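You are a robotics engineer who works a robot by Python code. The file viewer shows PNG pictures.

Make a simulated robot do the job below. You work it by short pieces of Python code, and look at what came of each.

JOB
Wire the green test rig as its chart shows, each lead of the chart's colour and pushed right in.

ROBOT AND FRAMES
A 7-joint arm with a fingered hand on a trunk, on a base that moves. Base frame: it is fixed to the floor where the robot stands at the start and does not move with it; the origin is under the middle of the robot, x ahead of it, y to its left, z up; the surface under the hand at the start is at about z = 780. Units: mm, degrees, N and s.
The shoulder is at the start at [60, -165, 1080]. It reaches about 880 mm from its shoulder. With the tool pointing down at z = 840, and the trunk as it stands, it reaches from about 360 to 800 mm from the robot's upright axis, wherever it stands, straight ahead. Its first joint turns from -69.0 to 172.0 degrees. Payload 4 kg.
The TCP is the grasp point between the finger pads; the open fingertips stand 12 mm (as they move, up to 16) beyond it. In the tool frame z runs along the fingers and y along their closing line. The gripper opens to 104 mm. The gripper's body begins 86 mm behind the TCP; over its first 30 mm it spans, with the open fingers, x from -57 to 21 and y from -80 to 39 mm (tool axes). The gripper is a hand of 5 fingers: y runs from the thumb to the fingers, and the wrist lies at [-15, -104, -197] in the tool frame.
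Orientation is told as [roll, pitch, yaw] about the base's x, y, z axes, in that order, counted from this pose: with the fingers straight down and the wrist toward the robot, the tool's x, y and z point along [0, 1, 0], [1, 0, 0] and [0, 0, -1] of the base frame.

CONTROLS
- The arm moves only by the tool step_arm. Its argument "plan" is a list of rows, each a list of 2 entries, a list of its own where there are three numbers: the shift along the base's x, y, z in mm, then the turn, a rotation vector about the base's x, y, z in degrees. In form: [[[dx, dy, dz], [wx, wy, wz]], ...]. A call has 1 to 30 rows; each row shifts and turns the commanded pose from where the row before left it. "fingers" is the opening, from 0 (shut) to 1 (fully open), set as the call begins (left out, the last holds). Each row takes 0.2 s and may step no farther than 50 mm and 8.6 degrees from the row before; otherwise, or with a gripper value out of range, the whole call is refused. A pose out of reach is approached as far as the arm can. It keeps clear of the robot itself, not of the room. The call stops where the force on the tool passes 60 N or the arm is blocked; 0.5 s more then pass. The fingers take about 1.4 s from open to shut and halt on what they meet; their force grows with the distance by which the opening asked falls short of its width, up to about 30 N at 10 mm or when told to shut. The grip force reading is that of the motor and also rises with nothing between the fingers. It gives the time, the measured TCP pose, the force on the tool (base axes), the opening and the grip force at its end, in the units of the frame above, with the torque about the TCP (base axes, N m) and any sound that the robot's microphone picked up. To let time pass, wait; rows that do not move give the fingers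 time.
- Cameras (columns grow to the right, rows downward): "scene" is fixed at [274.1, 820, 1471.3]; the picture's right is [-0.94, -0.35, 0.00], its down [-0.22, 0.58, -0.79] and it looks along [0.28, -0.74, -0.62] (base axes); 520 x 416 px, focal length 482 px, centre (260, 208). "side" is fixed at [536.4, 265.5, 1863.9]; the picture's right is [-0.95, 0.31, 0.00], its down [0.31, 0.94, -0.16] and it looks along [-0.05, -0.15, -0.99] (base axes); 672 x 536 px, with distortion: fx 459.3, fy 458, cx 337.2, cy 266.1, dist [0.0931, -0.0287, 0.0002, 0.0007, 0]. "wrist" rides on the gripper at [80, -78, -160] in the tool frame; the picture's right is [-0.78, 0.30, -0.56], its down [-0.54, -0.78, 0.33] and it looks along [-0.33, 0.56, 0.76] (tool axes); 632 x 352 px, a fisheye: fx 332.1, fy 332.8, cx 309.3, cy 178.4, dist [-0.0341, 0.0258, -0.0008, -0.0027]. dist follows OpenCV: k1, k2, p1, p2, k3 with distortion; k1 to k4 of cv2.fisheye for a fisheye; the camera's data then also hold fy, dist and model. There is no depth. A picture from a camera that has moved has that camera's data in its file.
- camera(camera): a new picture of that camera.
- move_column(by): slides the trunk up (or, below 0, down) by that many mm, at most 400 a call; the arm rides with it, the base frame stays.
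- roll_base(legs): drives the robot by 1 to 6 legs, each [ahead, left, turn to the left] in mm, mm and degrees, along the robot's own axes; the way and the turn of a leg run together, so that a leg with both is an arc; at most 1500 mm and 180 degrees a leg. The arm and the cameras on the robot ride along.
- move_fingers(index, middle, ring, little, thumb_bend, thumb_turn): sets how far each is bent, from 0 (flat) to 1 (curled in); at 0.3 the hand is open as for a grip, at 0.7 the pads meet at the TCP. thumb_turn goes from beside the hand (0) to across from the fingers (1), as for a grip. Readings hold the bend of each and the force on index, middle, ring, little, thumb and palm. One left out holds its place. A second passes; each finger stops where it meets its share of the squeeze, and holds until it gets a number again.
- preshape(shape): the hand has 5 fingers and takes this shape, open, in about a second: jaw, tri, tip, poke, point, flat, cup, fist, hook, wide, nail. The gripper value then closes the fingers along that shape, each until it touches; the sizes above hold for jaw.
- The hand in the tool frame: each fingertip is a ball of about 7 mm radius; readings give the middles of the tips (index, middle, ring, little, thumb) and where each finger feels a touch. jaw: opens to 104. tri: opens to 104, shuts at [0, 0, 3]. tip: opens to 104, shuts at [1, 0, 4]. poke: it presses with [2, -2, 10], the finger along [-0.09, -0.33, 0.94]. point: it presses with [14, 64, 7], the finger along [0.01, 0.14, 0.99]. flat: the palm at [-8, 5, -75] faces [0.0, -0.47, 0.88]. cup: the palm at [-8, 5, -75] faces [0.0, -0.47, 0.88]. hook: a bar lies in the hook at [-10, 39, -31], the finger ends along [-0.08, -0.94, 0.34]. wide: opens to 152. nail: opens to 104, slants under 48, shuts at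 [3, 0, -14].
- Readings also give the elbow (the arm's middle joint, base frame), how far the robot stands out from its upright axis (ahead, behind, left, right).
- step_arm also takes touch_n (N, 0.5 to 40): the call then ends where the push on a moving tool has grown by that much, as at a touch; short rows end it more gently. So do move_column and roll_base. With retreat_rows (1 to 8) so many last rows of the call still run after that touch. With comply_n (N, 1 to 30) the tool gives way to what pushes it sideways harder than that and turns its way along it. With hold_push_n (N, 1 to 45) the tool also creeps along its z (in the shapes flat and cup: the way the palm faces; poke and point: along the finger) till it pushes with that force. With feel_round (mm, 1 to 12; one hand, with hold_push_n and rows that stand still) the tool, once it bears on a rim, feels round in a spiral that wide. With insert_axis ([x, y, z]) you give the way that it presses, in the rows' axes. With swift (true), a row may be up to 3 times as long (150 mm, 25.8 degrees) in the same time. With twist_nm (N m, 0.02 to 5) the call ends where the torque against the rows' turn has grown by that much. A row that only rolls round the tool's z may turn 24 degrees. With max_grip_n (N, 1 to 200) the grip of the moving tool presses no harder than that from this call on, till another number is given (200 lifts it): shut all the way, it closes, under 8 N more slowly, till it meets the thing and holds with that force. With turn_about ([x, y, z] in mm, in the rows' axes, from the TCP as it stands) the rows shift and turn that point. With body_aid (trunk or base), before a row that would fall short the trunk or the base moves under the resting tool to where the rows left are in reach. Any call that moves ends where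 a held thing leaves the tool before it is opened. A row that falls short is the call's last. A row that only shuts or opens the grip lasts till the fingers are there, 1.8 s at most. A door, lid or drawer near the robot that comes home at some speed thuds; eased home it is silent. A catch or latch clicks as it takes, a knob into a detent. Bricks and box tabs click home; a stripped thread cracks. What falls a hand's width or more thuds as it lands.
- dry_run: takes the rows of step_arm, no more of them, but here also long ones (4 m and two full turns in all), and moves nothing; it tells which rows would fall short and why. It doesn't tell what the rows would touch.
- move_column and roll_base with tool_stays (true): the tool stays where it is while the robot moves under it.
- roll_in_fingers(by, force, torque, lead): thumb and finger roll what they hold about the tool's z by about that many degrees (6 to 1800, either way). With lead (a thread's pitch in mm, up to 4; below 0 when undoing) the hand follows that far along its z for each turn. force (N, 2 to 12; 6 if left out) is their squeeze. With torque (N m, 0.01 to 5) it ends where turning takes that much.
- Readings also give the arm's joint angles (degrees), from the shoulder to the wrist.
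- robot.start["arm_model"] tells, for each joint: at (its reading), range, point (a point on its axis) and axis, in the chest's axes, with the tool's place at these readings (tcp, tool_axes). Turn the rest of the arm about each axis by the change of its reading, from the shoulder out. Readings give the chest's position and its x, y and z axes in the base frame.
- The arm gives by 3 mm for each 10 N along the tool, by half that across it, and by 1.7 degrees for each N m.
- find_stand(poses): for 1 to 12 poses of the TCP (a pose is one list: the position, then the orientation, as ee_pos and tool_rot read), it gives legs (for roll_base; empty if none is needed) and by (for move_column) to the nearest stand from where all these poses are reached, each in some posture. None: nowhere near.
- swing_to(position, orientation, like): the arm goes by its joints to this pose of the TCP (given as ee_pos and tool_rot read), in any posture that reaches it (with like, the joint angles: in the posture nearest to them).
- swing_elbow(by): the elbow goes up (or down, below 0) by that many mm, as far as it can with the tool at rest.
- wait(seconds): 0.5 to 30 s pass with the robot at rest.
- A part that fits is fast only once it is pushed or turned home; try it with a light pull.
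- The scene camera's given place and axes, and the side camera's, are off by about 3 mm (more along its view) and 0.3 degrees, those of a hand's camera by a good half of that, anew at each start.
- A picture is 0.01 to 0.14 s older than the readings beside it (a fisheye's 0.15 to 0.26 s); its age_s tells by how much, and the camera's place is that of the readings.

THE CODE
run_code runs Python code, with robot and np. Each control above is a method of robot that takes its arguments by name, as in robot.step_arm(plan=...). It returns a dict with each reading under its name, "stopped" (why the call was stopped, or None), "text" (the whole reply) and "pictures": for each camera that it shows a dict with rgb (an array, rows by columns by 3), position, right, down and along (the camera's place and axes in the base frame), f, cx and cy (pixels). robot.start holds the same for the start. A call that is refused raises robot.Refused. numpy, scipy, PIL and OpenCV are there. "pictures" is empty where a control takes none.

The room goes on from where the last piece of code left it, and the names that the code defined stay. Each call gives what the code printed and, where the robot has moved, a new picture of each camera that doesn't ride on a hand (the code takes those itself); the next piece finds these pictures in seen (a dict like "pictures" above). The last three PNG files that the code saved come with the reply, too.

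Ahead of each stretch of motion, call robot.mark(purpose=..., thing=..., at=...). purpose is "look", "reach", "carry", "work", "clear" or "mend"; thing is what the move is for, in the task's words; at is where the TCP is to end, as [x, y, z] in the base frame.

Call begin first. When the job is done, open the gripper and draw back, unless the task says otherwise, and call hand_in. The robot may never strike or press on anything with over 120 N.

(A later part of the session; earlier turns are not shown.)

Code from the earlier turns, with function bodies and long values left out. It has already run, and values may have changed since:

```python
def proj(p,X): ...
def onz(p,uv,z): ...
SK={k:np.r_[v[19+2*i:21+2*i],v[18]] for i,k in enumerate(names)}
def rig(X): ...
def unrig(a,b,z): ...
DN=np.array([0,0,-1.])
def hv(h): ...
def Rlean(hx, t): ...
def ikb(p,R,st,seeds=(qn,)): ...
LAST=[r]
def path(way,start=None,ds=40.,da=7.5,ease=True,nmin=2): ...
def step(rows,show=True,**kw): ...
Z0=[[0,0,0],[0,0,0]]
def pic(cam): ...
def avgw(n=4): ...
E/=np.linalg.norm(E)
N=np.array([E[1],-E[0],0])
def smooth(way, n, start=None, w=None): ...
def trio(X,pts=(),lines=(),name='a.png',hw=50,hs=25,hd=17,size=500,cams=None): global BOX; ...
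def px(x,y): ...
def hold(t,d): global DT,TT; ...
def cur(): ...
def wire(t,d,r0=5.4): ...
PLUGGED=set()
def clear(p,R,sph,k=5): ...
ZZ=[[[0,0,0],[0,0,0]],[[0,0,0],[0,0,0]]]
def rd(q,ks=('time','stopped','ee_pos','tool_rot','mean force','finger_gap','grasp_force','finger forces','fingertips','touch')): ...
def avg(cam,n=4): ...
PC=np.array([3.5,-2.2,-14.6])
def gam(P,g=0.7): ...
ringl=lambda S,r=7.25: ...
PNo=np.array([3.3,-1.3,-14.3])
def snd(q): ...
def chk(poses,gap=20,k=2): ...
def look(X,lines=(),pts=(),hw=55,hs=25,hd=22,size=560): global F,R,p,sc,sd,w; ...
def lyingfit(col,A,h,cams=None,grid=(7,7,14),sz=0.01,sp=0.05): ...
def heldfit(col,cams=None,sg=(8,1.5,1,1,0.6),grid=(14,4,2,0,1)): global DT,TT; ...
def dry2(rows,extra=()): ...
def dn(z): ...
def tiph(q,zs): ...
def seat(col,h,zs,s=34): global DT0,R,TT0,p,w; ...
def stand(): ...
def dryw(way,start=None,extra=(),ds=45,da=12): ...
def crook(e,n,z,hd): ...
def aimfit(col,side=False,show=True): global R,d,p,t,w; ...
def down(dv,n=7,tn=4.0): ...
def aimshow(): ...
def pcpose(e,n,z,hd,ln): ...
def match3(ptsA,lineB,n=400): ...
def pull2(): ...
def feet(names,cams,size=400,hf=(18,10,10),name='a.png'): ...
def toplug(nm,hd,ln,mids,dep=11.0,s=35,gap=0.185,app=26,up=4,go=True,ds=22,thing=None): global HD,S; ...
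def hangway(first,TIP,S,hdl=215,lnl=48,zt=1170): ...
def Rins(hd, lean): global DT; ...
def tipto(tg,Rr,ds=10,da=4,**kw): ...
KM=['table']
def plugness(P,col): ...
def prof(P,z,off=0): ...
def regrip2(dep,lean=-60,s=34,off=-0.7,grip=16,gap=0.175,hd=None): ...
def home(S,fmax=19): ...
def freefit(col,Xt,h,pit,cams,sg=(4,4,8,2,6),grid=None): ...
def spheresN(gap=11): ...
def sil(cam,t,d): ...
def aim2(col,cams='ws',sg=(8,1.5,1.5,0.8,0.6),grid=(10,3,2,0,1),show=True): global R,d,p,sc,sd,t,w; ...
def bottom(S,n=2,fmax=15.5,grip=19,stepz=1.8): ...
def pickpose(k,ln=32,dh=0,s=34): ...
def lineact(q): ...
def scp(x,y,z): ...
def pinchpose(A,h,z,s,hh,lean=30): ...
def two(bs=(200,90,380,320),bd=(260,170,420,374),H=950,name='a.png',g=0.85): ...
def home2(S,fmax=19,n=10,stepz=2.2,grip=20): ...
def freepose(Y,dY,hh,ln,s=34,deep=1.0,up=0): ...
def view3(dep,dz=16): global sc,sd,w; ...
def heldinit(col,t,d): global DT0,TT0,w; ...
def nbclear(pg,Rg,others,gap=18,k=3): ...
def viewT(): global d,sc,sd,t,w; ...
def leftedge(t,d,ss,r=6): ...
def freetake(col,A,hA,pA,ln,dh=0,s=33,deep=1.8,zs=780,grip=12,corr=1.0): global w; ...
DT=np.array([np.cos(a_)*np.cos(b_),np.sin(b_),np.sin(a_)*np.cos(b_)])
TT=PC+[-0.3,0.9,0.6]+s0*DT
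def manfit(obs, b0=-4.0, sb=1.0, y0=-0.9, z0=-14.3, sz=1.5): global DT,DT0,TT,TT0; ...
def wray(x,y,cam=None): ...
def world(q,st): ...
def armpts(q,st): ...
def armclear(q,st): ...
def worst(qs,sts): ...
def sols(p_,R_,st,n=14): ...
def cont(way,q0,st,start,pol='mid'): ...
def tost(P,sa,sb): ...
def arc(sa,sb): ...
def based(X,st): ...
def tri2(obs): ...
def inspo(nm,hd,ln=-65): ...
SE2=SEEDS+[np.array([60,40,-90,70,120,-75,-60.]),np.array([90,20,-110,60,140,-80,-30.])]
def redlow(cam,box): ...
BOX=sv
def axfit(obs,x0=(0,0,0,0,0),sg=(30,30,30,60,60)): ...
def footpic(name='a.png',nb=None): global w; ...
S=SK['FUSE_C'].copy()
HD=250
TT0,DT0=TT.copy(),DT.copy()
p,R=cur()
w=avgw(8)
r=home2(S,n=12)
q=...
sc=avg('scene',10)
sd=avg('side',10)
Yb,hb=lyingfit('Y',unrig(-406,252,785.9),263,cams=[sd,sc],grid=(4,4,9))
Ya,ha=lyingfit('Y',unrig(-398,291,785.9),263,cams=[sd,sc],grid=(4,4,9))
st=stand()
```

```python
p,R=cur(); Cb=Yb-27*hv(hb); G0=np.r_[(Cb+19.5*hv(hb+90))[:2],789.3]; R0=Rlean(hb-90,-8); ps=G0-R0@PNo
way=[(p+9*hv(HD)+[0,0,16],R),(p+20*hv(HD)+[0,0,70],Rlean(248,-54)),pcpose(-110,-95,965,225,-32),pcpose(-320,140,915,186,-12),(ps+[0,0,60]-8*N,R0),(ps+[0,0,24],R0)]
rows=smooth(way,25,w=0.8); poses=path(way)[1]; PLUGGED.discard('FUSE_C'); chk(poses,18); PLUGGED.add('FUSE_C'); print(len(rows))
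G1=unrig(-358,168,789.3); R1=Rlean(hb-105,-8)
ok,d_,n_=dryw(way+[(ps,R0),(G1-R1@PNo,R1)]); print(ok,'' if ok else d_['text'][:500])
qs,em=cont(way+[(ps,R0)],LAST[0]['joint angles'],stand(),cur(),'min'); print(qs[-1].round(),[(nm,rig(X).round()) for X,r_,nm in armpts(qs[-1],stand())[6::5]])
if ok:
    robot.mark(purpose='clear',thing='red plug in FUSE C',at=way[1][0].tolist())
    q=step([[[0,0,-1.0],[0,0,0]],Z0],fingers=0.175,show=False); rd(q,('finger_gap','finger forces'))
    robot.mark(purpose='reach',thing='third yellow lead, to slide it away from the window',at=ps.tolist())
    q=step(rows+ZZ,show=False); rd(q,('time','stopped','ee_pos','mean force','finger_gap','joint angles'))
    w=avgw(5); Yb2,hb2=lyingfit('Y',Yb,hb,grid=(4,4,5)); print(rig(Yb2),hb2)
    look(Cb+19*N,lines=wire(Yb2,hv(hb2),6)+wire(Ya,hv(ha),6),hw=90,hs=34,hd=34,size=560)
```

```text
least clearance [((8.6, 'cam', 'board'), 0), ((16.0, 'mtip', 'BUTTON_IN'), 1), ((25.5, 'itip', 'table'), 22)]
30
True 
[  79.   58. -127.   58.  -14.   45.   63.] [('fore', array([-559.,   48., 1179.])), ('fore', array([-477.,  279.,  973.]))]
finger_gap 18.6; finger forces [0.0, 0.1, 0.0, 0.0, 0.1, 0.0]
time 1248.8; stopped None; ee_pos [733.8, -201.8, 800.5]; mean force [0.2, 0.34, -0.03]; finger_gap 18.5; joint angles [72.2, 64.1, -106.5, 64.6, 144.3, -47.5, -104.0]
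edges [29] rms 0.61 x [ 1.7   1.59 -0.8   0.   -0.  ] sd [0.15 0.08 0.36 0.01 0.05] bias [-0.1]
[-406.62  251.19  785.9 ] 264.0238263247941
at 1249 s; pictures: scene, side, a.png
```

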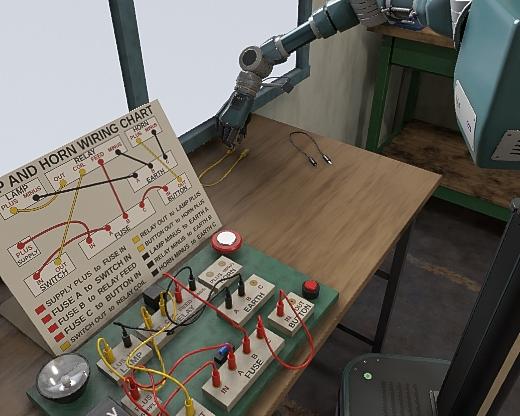

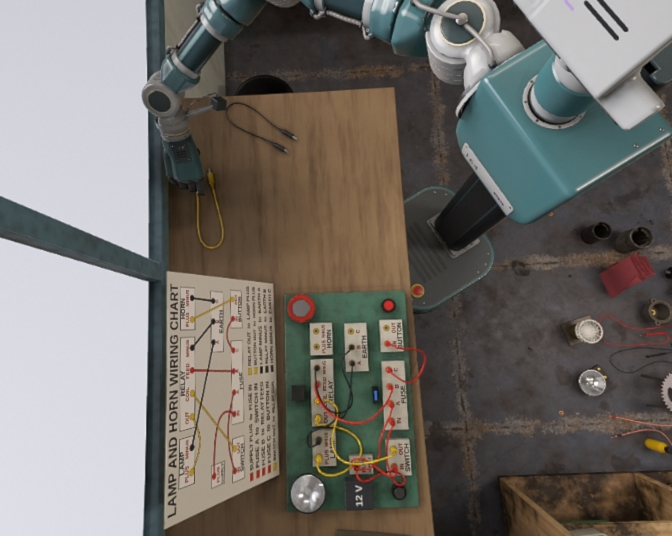

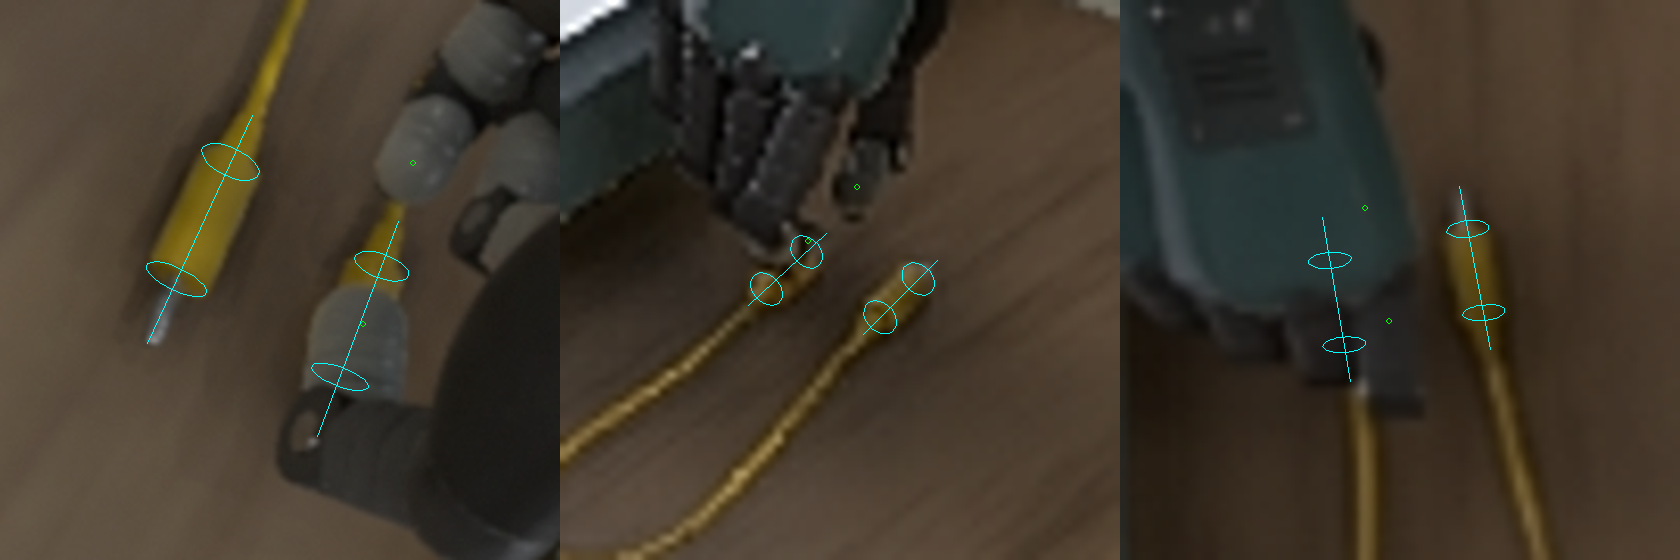

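```python
Cb=Yb2-27*hv(hb2); G0=np.r_[(Cb+17*hv(hb2+90))[:2],789.6]; R0=Rlean(hb2-90,-8); ps=G0-R0@PNo
q=step(smooth([(ps,R0)],4,w=0.7),show=False); th=tiph(q,780); print(th,q['wrist_force'],q['finger forces'])
p,R=cur(); dz=9.3-np.mean(th); dz=float(np.clip(dz,-1.5,1.5))
G1=unrig(-360,160,789.6+dz); R1=Rlean(hb2-104,-8); pe=G1-R1@PNo
way=[(0.55*ps+0.45*pe-3*E+[0,0,dz*0.5],Rlean(hb2-96,-8)),(pe,R1)]
robot.mark(purpose='work',thing='nearer plug of the yellow lead, slid away from the window',at=pe.tolist())
q=step(smooth(way,11,w=0.8)+ZZ,show=False); rd(q,('stopped','mean force','finger forces','touch')); print(tiph(q,780))
p,R=cur(); look(p+R@PNo-10*N,hw=90,hs=50,hd=55,size=620)
```

```text
[8.4, 10.6] [0.0, 0.7, -0.1] [0.0, 0.0, 0.1, 0.0, 0.0, 0.0]
stopped None; mean force [-0.02, -0.4, -0.03]; finger forces [0.1, 0.0, 0.0, 0.0, 0.1, 0.0]; touch None
[7.6, 9.7]
at 1253 s; pictures: scene, side, a.png
```

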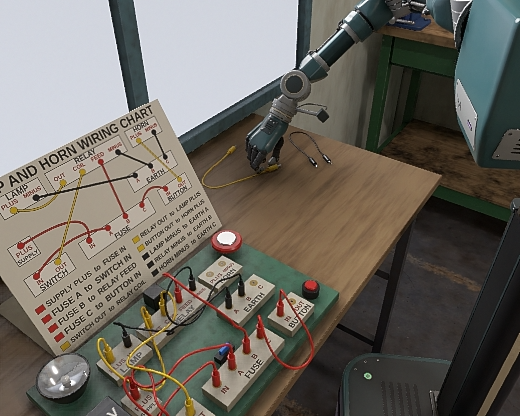

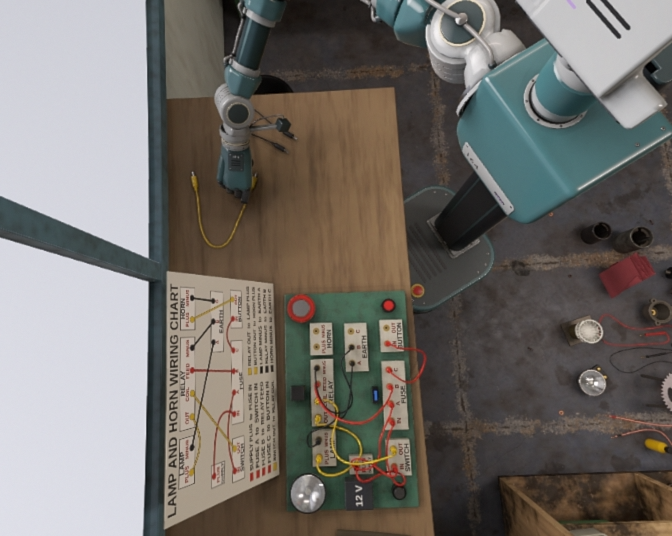

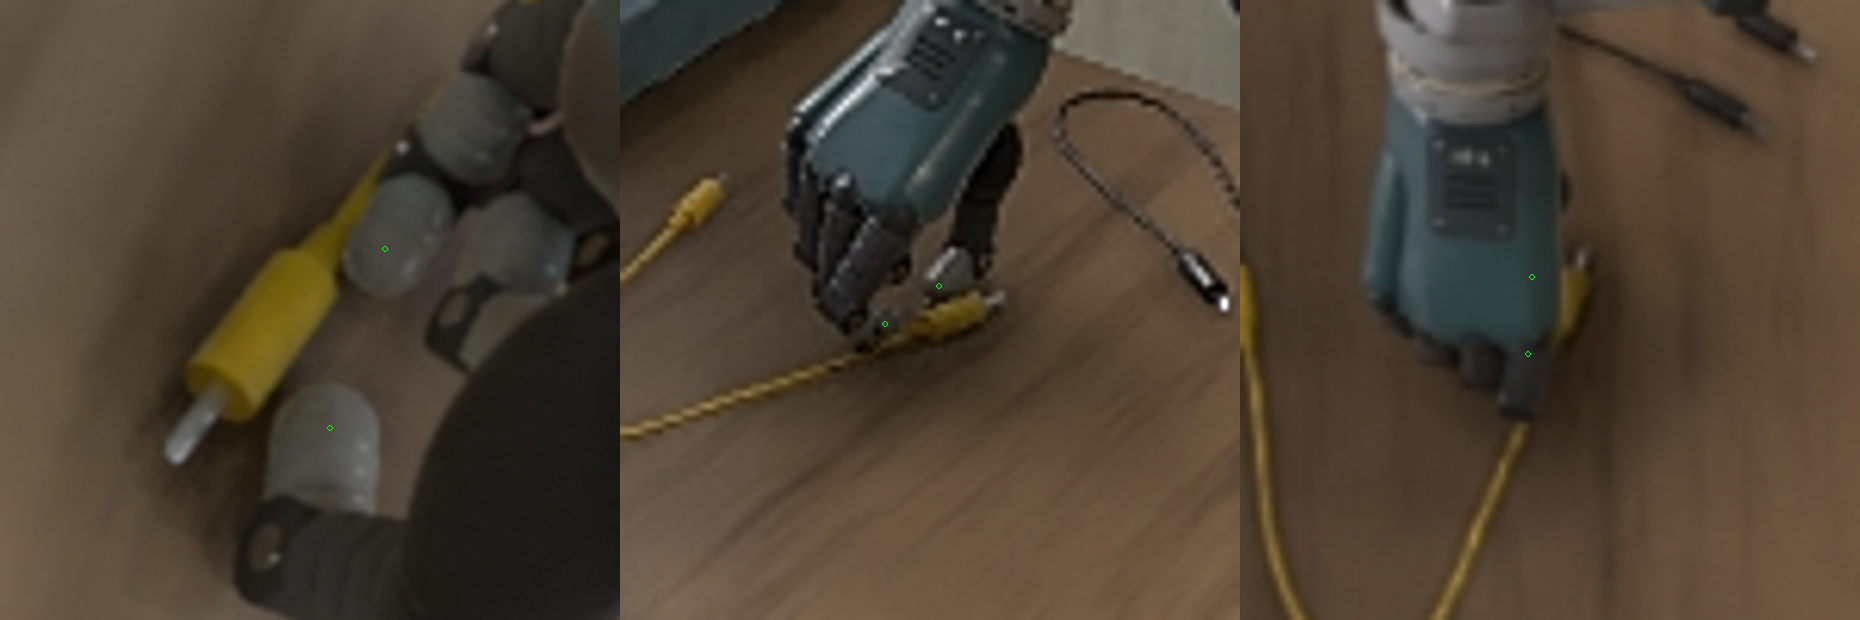

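```python
tp=onz(w,np.array([px(172,460)[1]]),785.9)[0]; tl=onz(w,np.array([px(355,205)[1]]),785.9)[0]; h=np.degrees(np.arctan2(*(tp-tl)[[1,0]]))%360
A,h=lyingfit('Y',tp,h,grid=(3,3,4)); print(rig(A),h)
gp=pinchpose(A,h,788.5,34,h-6,27); p,R=cur()
way=[(p+[0,0,18]+2*N,R),(gp[0]+[0,0,32],Rlean(h-30,16)),(gp[0]+[0,0,17],gp[1])]
rows=smooth(way,13,w=0.8); chk(path(way)[1][1:],18); print(len(rows),clear(*gp,spheresN(18),3))
if dry2(rows,dn(19)):
    robot.mark(purpose='reach',thing='first plug of the third yellow lead',at=gp[0].tolist())
    q=step(rows+ZZ,show=False); rd(q,('time','stopped','ee_pos','tool_rot','mean force','finger_gap','joint angles'))
    w=avgw(6); A,h=lyingfit('Y',A,h,grid=(3,3,4)); print(rig(A),h); look(A-24*hv(h),lines=wire(A,hv(h),6),hw=70,hs=34,hd=34,size=560)
```

```text
edges [25] rms 0.74 x [ 0.37  0.02 -1.24  0.   -0.  ] sd [0.17 0.07 0.4  0.01 0.05] bias [-0.25]
[-390.87  137.45  785.9 ] 234.78749943150297
least clearance [((17.7, 'itip', 'table'), 0), ((17.7, 'itip', 'table'), 11), ((20.0, 'itip', 'table'), 10)]
17 [(0.7, 'itip', 'table'), (1.0, 'ttip', 'table'), (5.0, 'tIP', 'table')]
time 1256.8; stopped None; ee_pos [614.1, -155.0, 791.4]; tool_rot [27.0, 0.3, 138.5]; mean force [0.11, 0.2, 0.25]; finger_gap 18.5; joint angles [74.4, 42.6, -114.8, 56.3, 125.4, -91.9, -110.4]
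edges [19] rms 0.39 x [ 1.43 -1.36 -5.45  0.    0.  ] sd [0.15 0.09 0.42 0.01 0.05] bias [-0.24]
[-391.72  135.88  785.9 ] 229.33323544450812
at 1257 s; pictures: scene, side, a.png
```

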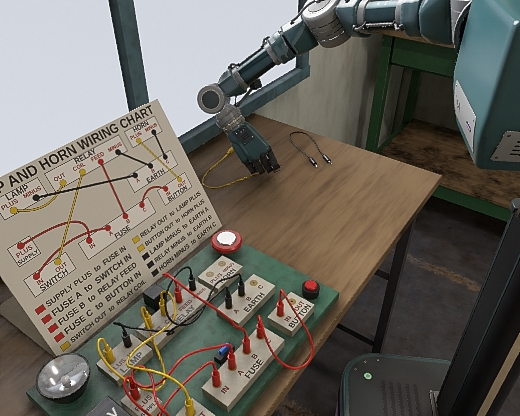

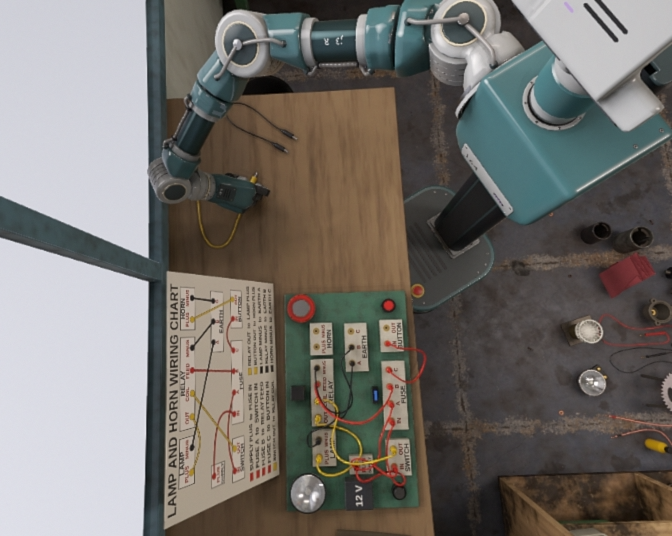

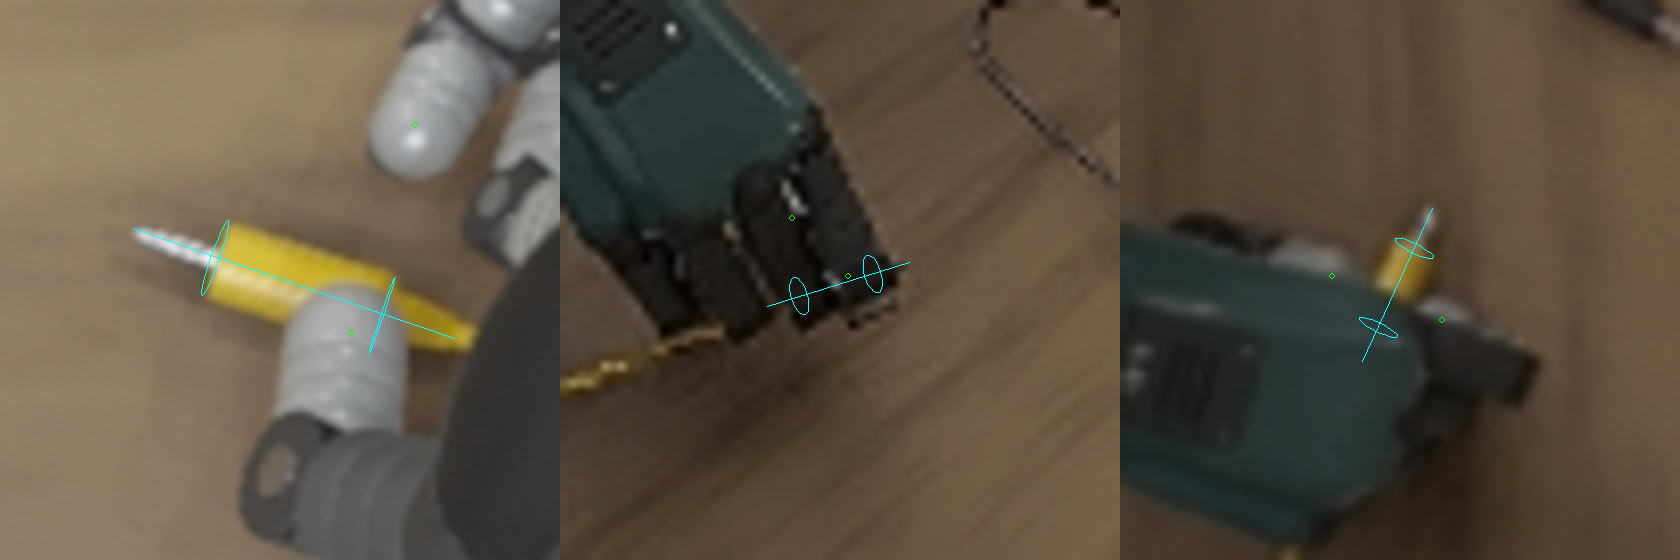

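```python
def flat_take(col,A,h,zs=780,s=33.5,dh=-5,ln=27,grip=11,push=4.2):
    global w,p,R,TT0,DT0
    pg,Rg=pinchpose(A,h,zs+9.5,s,h+dh,ln); p0,R0=cur()
    rows=path([(np.r_[pg[:2],p0[2]*0.5+pg[2]*0.5],Rg),(pg,Rg)],start=(p0,R0),ds=5,da=3,ease=False)[0]
    q=step(rows+dn(1.0)*6,touch_n=3.2,show=False); th=tiph(q,zs); print('landed',q['stopped'] is not None,'tip heights',th,q['wrist_force'],q['finger forces'],q.get('touch'))
    if max(q['finger forces'][1:4])<1.2 and np.mean(th)<10.5:
        q=step([Z0]*4,fingers=0.0,max_grip_n=grip,hold_push_n=push,show=False); rd(q,('mean force','finger_gap','grasp_force','finger forces','fingertips','touch')); print('tips',tiph(q,zs))
        return seat(col,h,zs,s)
    print('NOT CLOSED'); look(A-22*hv(h),lines=wire(A,hv(h))); return A,h
A,h=flat_take('Y',A,h)
```

```text
landed True tip heights [7.8, 9.7] [0.3, 0.1, 0.8] [0.0, 0.0, 0.0, 0.0, 0.9, 0.1] [None, None, None, None, [-1.6, -19.1, -7.1]]
mean force [0.02, 0.49, 5.01]; finger_gap 7.6; grasp_force 11.1; finger forces [11.4, 0.1, 0.0, 0.0, 10.5, 0.1]; fingertips [[4.1, 8.1, -15.0], [-7.8, -3.5, -58.1], [-25.4, -6.2, -64.6], [-36.3, -5.9, -69.9], [2.1, -12.0, -15.9]]; touch [[2.3, 5.9, -13.3], None, None, None, [4.0, -8.1, -12.0]]
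tips [7.1, 7.1]
edges [24] rms 0.55 x [ 0.31  0.04 -0.99  0.01  0.01] sd [0.13 0.16 0.45 0.3  0.7 ] bias [0.02]
TT [33.23 -4.52  1.35] DT [ 0.89 -0.07  0.45] s 33.8
at 1261 s; pictures: scene, side, a.png
```

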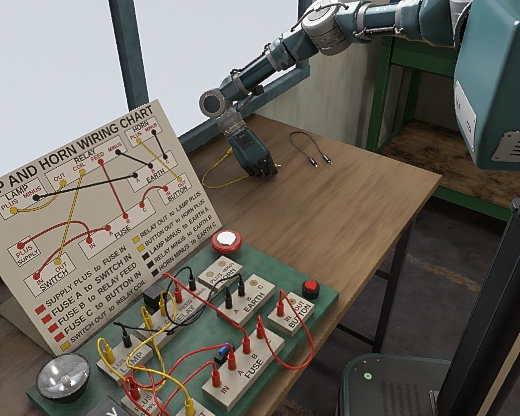

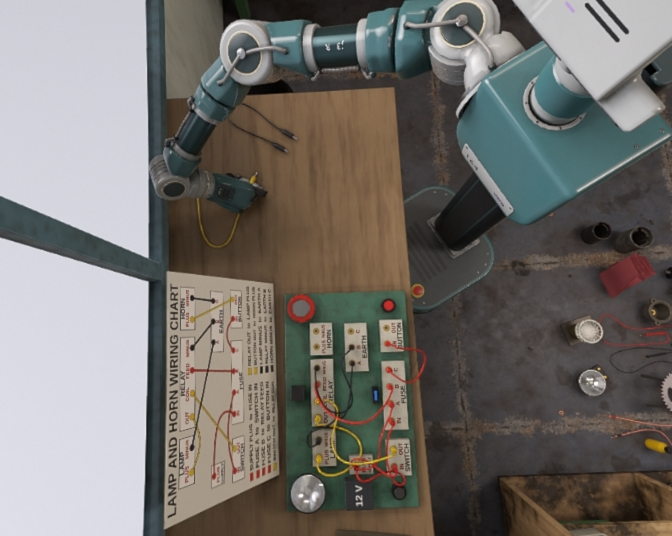

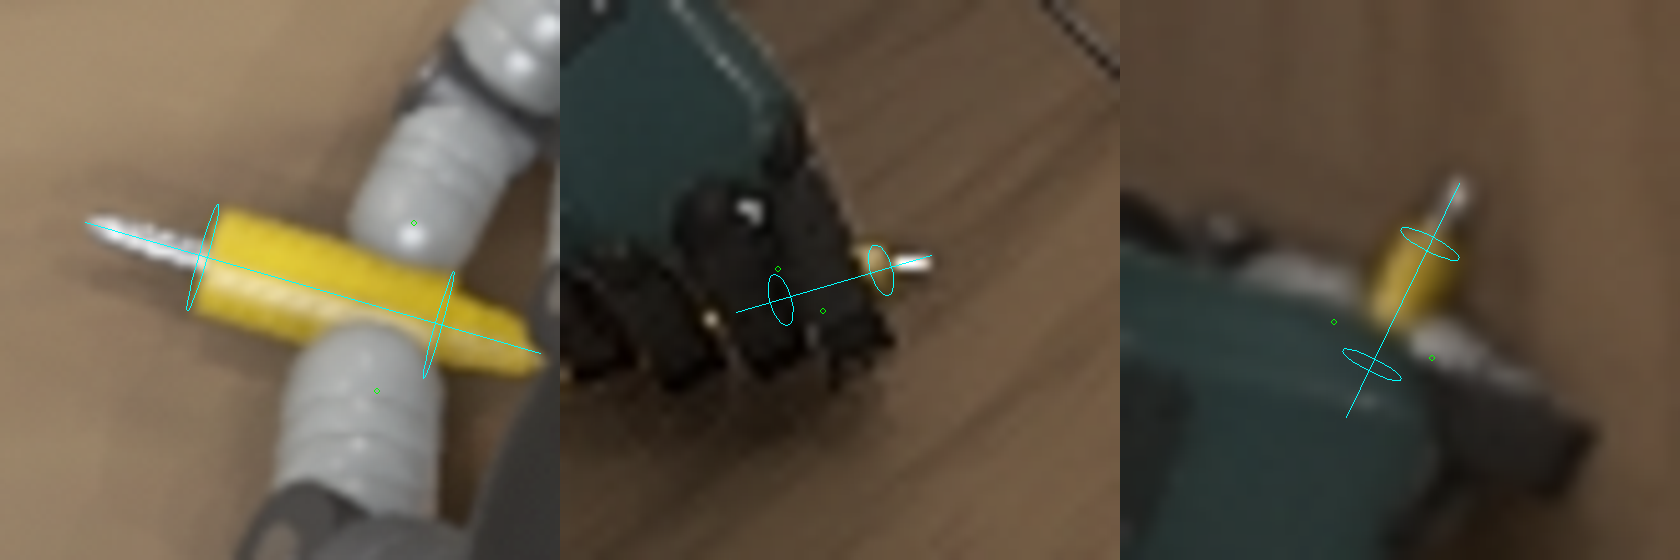

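```python
p,R=cur()
way=[(p+[0,0,28],R),(unrig(-358,160,960),Rlean(222,32)),(unrig(-350,160,1110),Rlean(218,38)),(unrig(-325,110,1160),Rlean(216,38)),(unrig(-235,-45,1163),Rlean(213,38)),(unrig(-196,-104,1148),Rlean(212,38))]
rows=smooth(way,30,w=0.9); print(len(rows),[round(float(np.linalg.norm(r_[0]))) for r_ in rows])
if dry2(rows,dn(30)):
    robot.mark(purpose='carry',thing='yellow lead to BUTTON OUT',at=way[-1][0].tolist())
    q=step(rows,show=False); rd(q,('time','stopped','ee_pos','finger_gap','finger forces','touch','joint angles'))
    sc=pic('scene'); sd=pic('side'); two(bs=(230,30,400,300),bd=(260,150,420,330))
```

```text
30 [2, 3, 5, 7, 10, 14, 18, 22, 26, 30, 34, 37, 42, 43, 38, 41, 43, 36, 37, 35, 32, 27, 22, 18, 14, 11, 7, 5, 3, 2]
time 1267.6; stopped None; ee_pos [421.1, 72.2, 1149.8]; finger_gap 5.8; finger forces [4.5, 0.0, 0.1, 0.0, 4.3, 0.0]; touch [[2.9, 3.7, -11.5], None, None, None, [2.6, -6.9, -13.3]]; joint angles [110.3, 44.6, -102.1, 111.9, 154.9, -81.9, -34.9]
at 1268 s; pictures: scene, side, a.png
```

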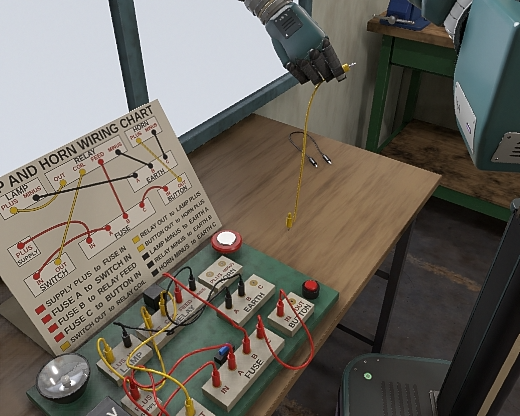

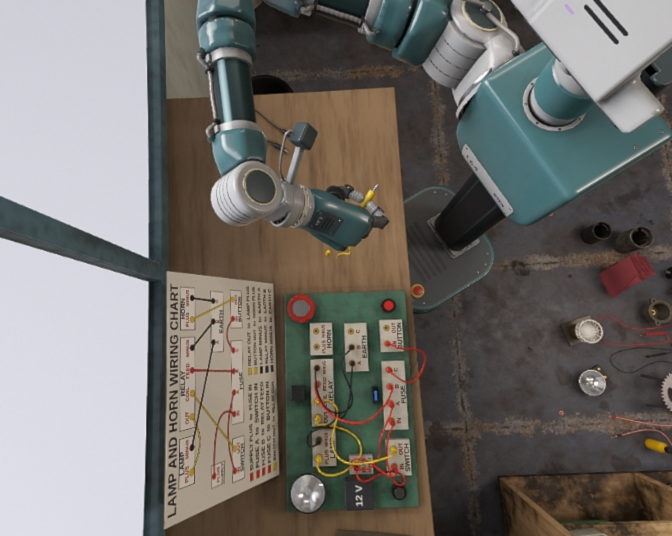

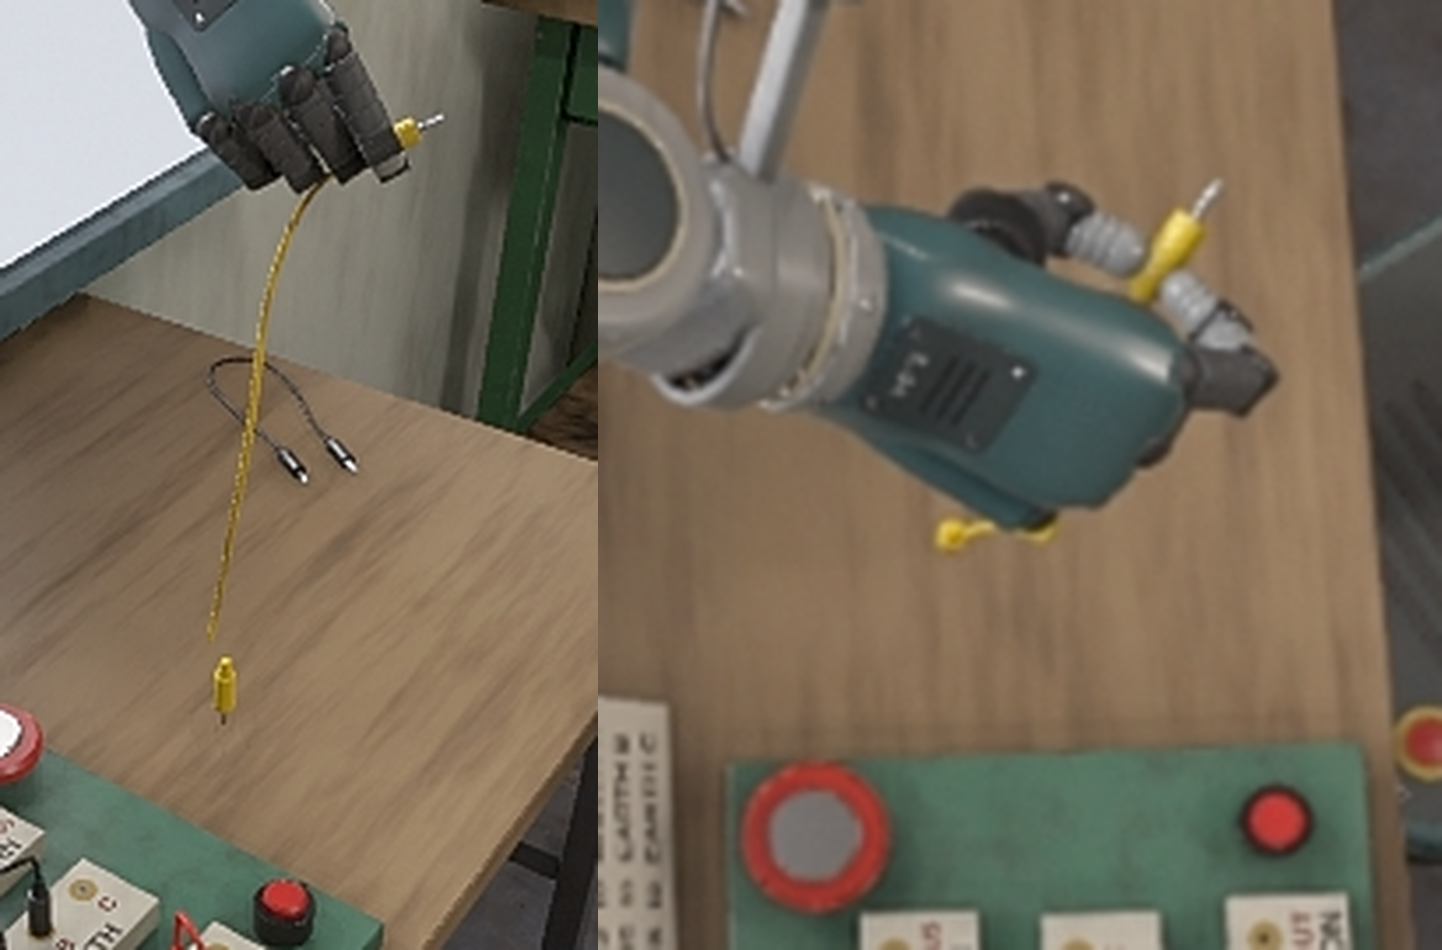

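```python
p,R=cur(); tg=unrig(-194,-106,1118)
q=step(smooth([(tg,R)],4)+ZZ,show=False); rd(q,('time','stopped','ee_pos','finger_gap','finger forces','touch'))
w=avgw(4); sc=avg('scene',2); sd=avg('side',2); X=unrig(-175,-55,800); p,R=cur()
KM[0]='table'; t,d=heldfit('Y',cams=[w,sd,sc],sg=(8,3,1.5,1.0,0.8),grid=(14,4,2,0,1)); print('s %.1f'%((TT-PC)@DT))
trio(t-24*d,lines=wire(t,d,6),hw=70,hs=34,hd=34,size=560,cams=(gam(w,0.9),sc,sd),name='b.png')
trio(X,pts=[unrig(-179,-61,780)],hw=60,hs=60,hd=60,size=600,cams=(sc,sd))
```

```text
time 1272.0; stopped None; ee_pos [419.8, 75.7, 1118.3]; finger_gap 5.8; finger forces [4.3, 0.1, 0.0, 0.1, 4.3, 0.0]; touch [[3.2, 3.4, -12.2], None, None, None, [3.4, -7.9, -12.8]]
edges [22, 16, 8] rms 0.62 x [-8.63  2.32  0.66  1.6  -1.19] sd [2.27 1.12 0.16 0.61 0.29] bias [-0.37 -0.15 -0.25]
held: TT [35.07 -4.34 -1.72] a 18.3 b -1.5
s 34.1
at 1272 s; pictures: scene, side, b.png, a.png
```

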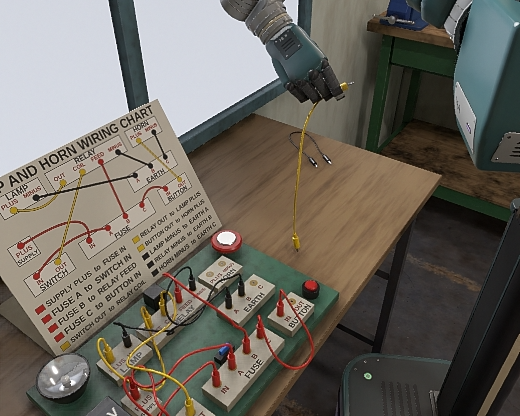

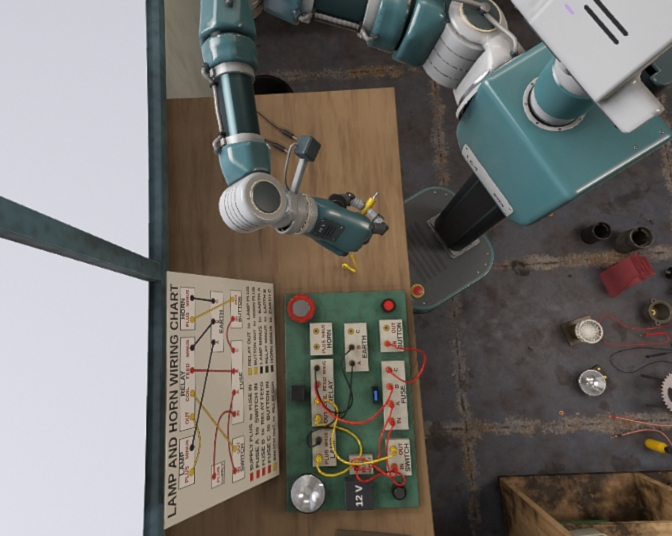

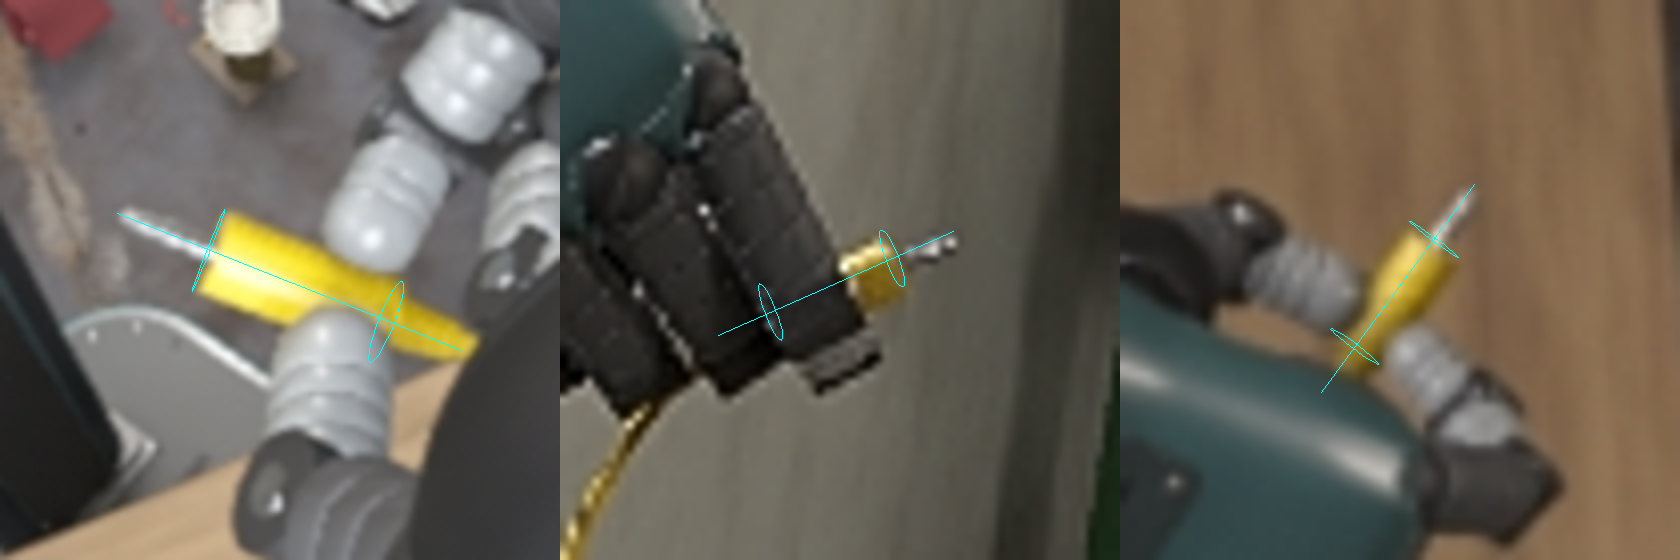

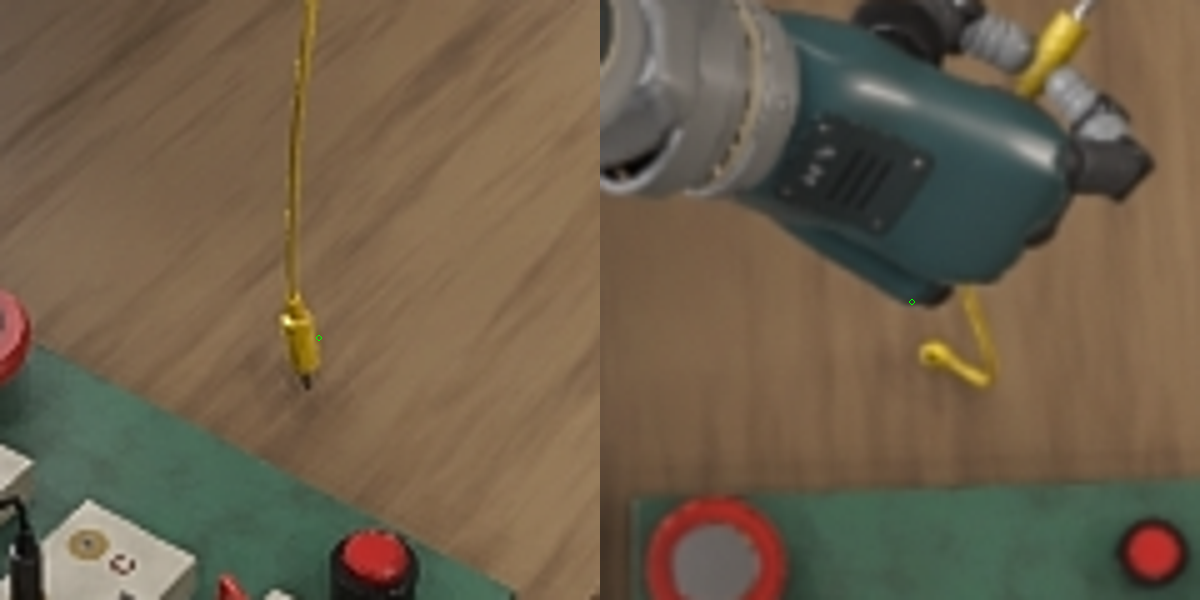

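```python
S=SK['BUTTON_OUT']+[1.0,-0.6,0]; HD=216; TT0,DT0=TT.copy(),DT.copy(); Ri=Rins(HD,-64)
ph=S+[0,0,12]-3*hv(HD)-Ri@TT
way=[pcpose(-105,-135,1110,213,22),pcpose(-25,-160,1055,214,-4),pcpose(8,-166,978,215,-34),(ph+[0,0,35]+6*hv(HD),Rins(HD,-59)),(ph,Ri)]
rows=smooth(way,24,w=0.8); poses=path(way)[1]; chk(poses[1:],7); print(len(rows),clear(S-[0,0,7]-Rins(HD,-70)@TT,Rins(HD,-70),spheresN(7),4))
if dry2(rows,dn(25)):
    robot.mark(purpose='carry',thing='yellow plug to BUTTON OUT',at=ph.tolist())
    q=step(rows+ZZ,show=False); rd(q,('time','stopped','ee_pos','tool_rot','mean force','finger_gap','finger forces','touch','fingertips'))
    KM[0]='bright'; lat,al,sd_,al_=aim2('Y','wds',sg=(8,2,1.5,0.8,0.6),show=False)
    trio(t-22*d,lines=wire(t,d,6)+[ringl(S)],pts=[S],hw=60,hs=22,hd=16,size=660,cams=(gam(w,0.85),gam(sc,0.65),gam(sd,0.75)),name='b.png')
    trio(t-22*d,hw=60,hs=22,hd=16,size=660,cams=(gam(w,0.85),gam(sc,0.65),gam(sd,0.75)))
```

```text
least clearance [((11.7, 'itip', 'BUTTON_IN'), 14), ((23.3, 'itip', 'BUTTON_IN'), 13), ((50.1, 'itip', 'BUTTON_IN'), 12)]
24 [(16.1, 'itip', 'BUTTON_IN'), (17.1, 'cam', 'table'), (19.6, 'ttip', 'BUTTON'), (20.3, 'iDIP', 'BUTTON_IN')]
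time 1278.4; stopped None; ee_pos [440.2, 285.3, 861.9]; tool_rot [-64.0, -1.4, 125.4]; mean force [0.13, 0.2, -0.23]; finger_gap 5.5; finger forces [4.0, 0.1, 0.0, 0.0, 4.1, 0.0]; touch [[3.2, 3.2, -12.1], None, None, None, [2.7, -6.9, -12.4]]; fingertips [[4.0, 8.5, -13.9], [-7.2, -3.1, -56.5], [-25.6, -5.7, -64.8], [-36.9, -6.6, -69.9], [3.6, -11.6, -14.3]]
edges [19, 6, 15] rms 0.64 x [-2.52  1.88 -0.6   0.43 -0.57] sd [2.02 1.04 0.18 0.38 0.21] bias [ 0.09 -0.14 -0.2 ]
held: TT [34.79 -3.79 -2.9 ] a 15.7 b 0.4
ring seen: side -0.4 along -3.4 score 0.21 | tip-S [ 1.87 -0.3  11.5 ] | side as seen 2.2, along by model 0.6 | tilt 10
at 1278 s; pictures: scene, side, b.png, a.png
```

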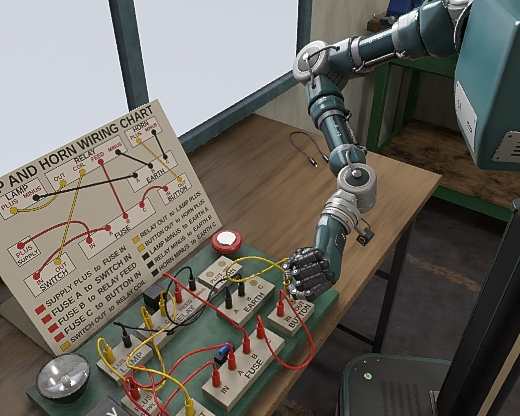

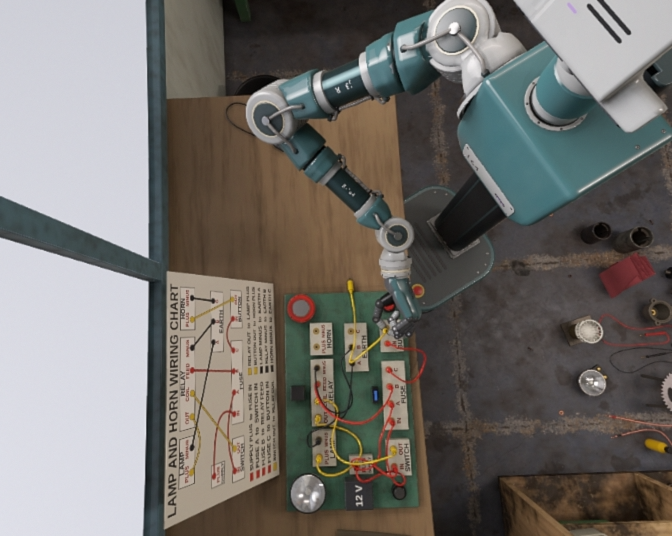

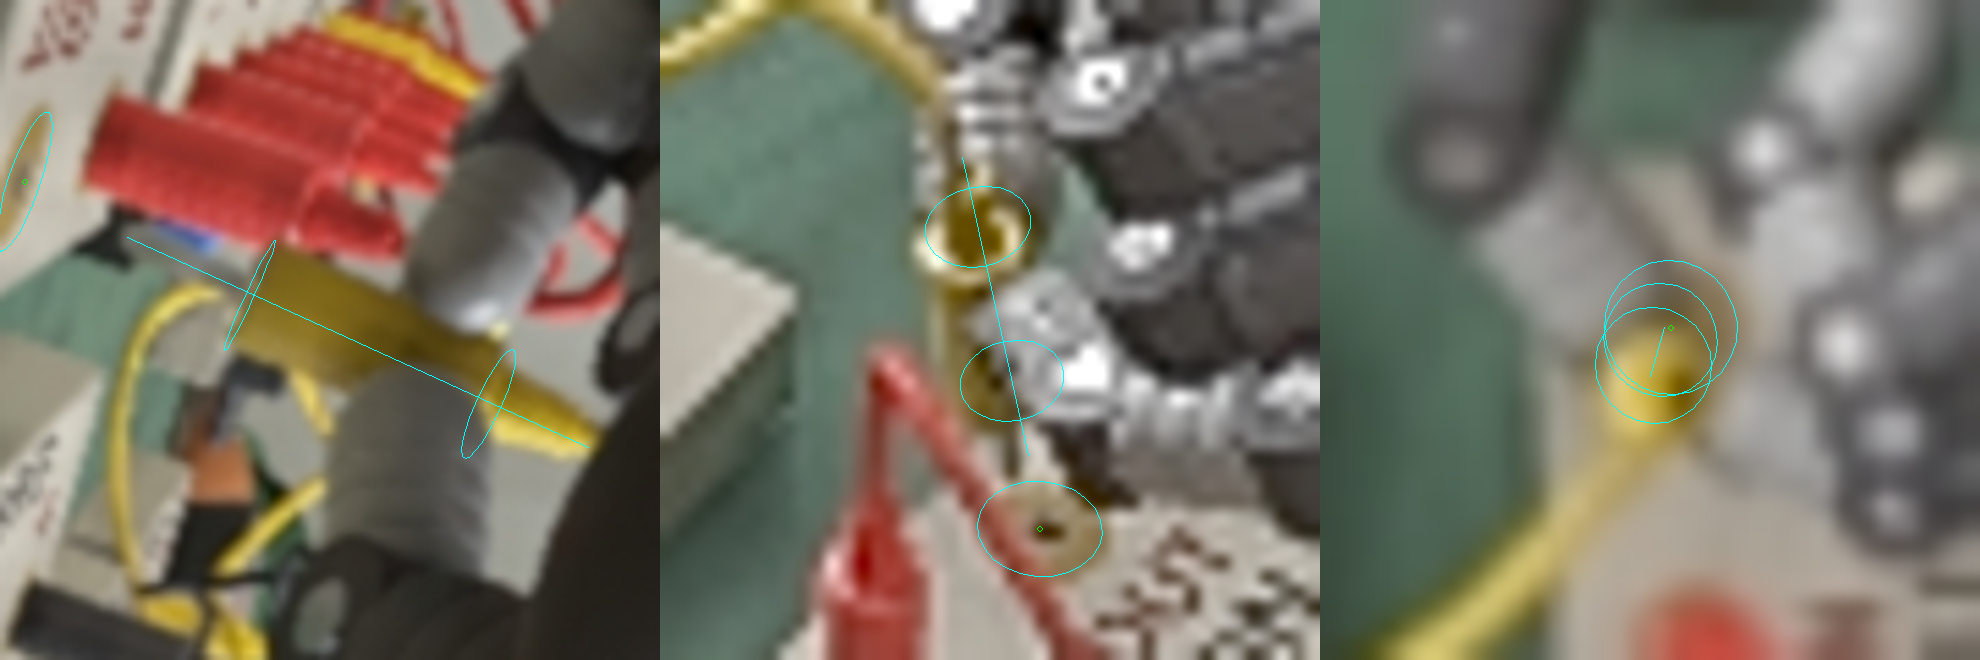

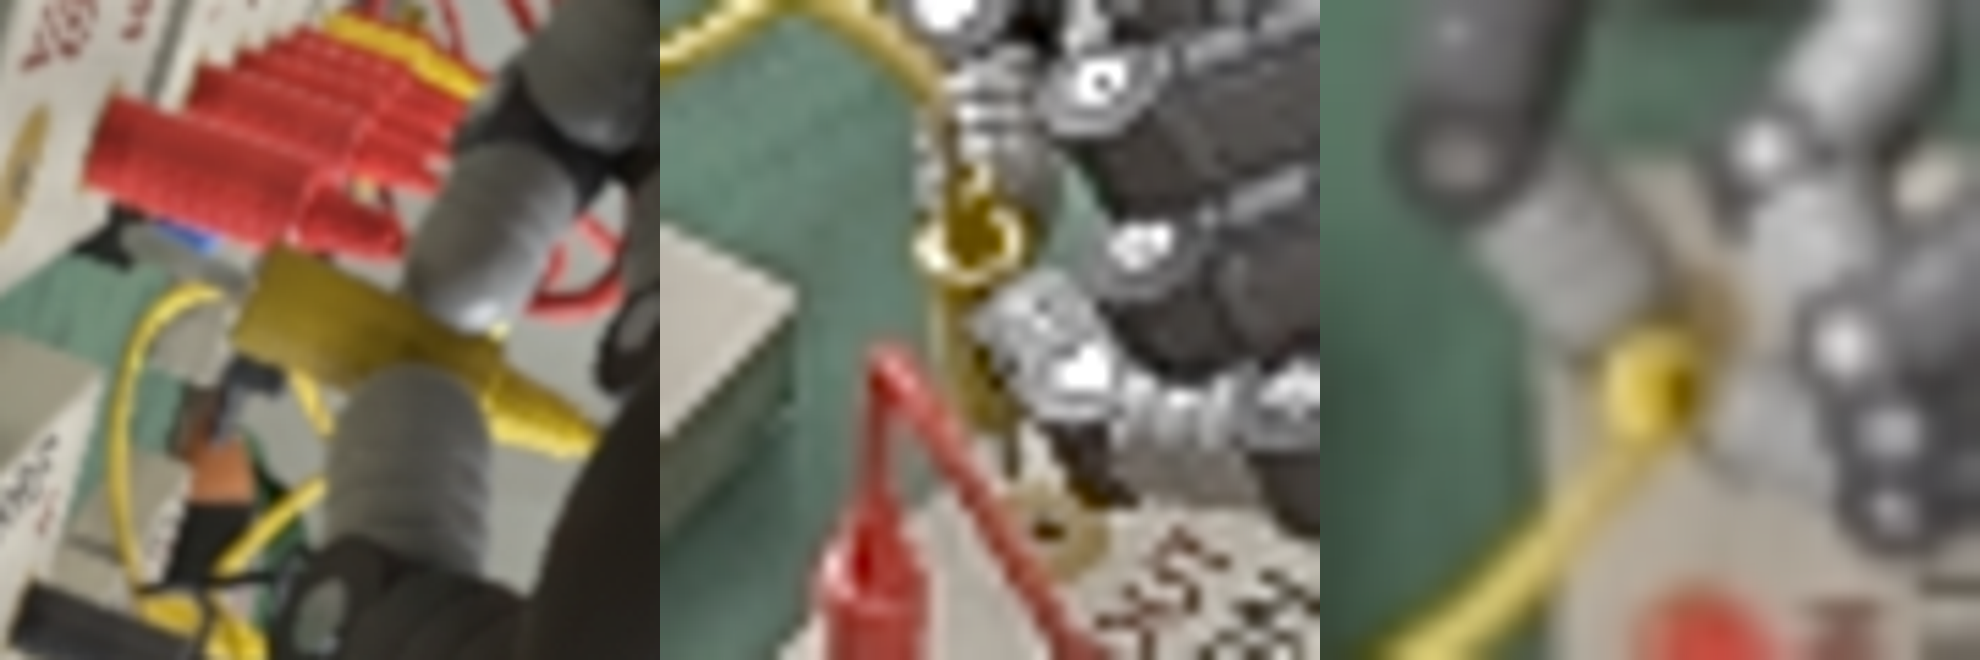

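```python
def relfit(obs,holes,x0=(0,0,0,0,0),sg=(30,30,30,60,60)):
    # holes: {panel: (x,y) of the real hole}; picks are shifted so that the hole falls on its model place
    size=BOX[-1]; sh={}
    for k,(x,y) in holes.items():
        cam,uv=px(x,y); sh[k]=(proj(cam,S)[0]-uv)*BOX[k][1]
    ob=[(o[0],o[1]+sh.get(int(o[1]//size),(0,0))[0],o[2]+sh.get(int(o[1]//size),(0,0))[1])+tuple(o[3:]) for o in obs]
    t_,d_=axfit(ob,x0,sg); print('tail toward far %.1f thumb %.1f'%(np.degrees(d_@hv(HD)),np.degrees(-d_@hv(HD+90))))
    p_,R_=cur(); print('pinch in tool',R_.T@(t_-34*d_-p_),'dir',R_.T@d_); return t_,d_
t,d=relfit([(0,125,235,0.4),(14.3,252,296,0.4),(53,590,445,0.7),(0.5,1016,472,0.4),(14.3,995,392,0.6),(40.3,970,240,0.4),(40.3,1655,385,0.4)],{0:(20,182),1:(1046,529)})
```

```text
tip-S [ 3.16  2.58 10.91] lean of the tail to x,y [8.92 4.15] sd [0.36 0.59 0.17 0.71 1.09] res [-1.  -0.1  0.2 -0.4  1.4  0.7 -0.  -0.   0.5  0.1 -0.3 -0.1 -0.3  1. ]
tail toward far 9.6 thumb 1.9
pinch in tool [ 1.54 -2.47 -9.78] dir [0.96 0.01 0.28]
at 1278 s; pictures: none, as the robot has not moved
```

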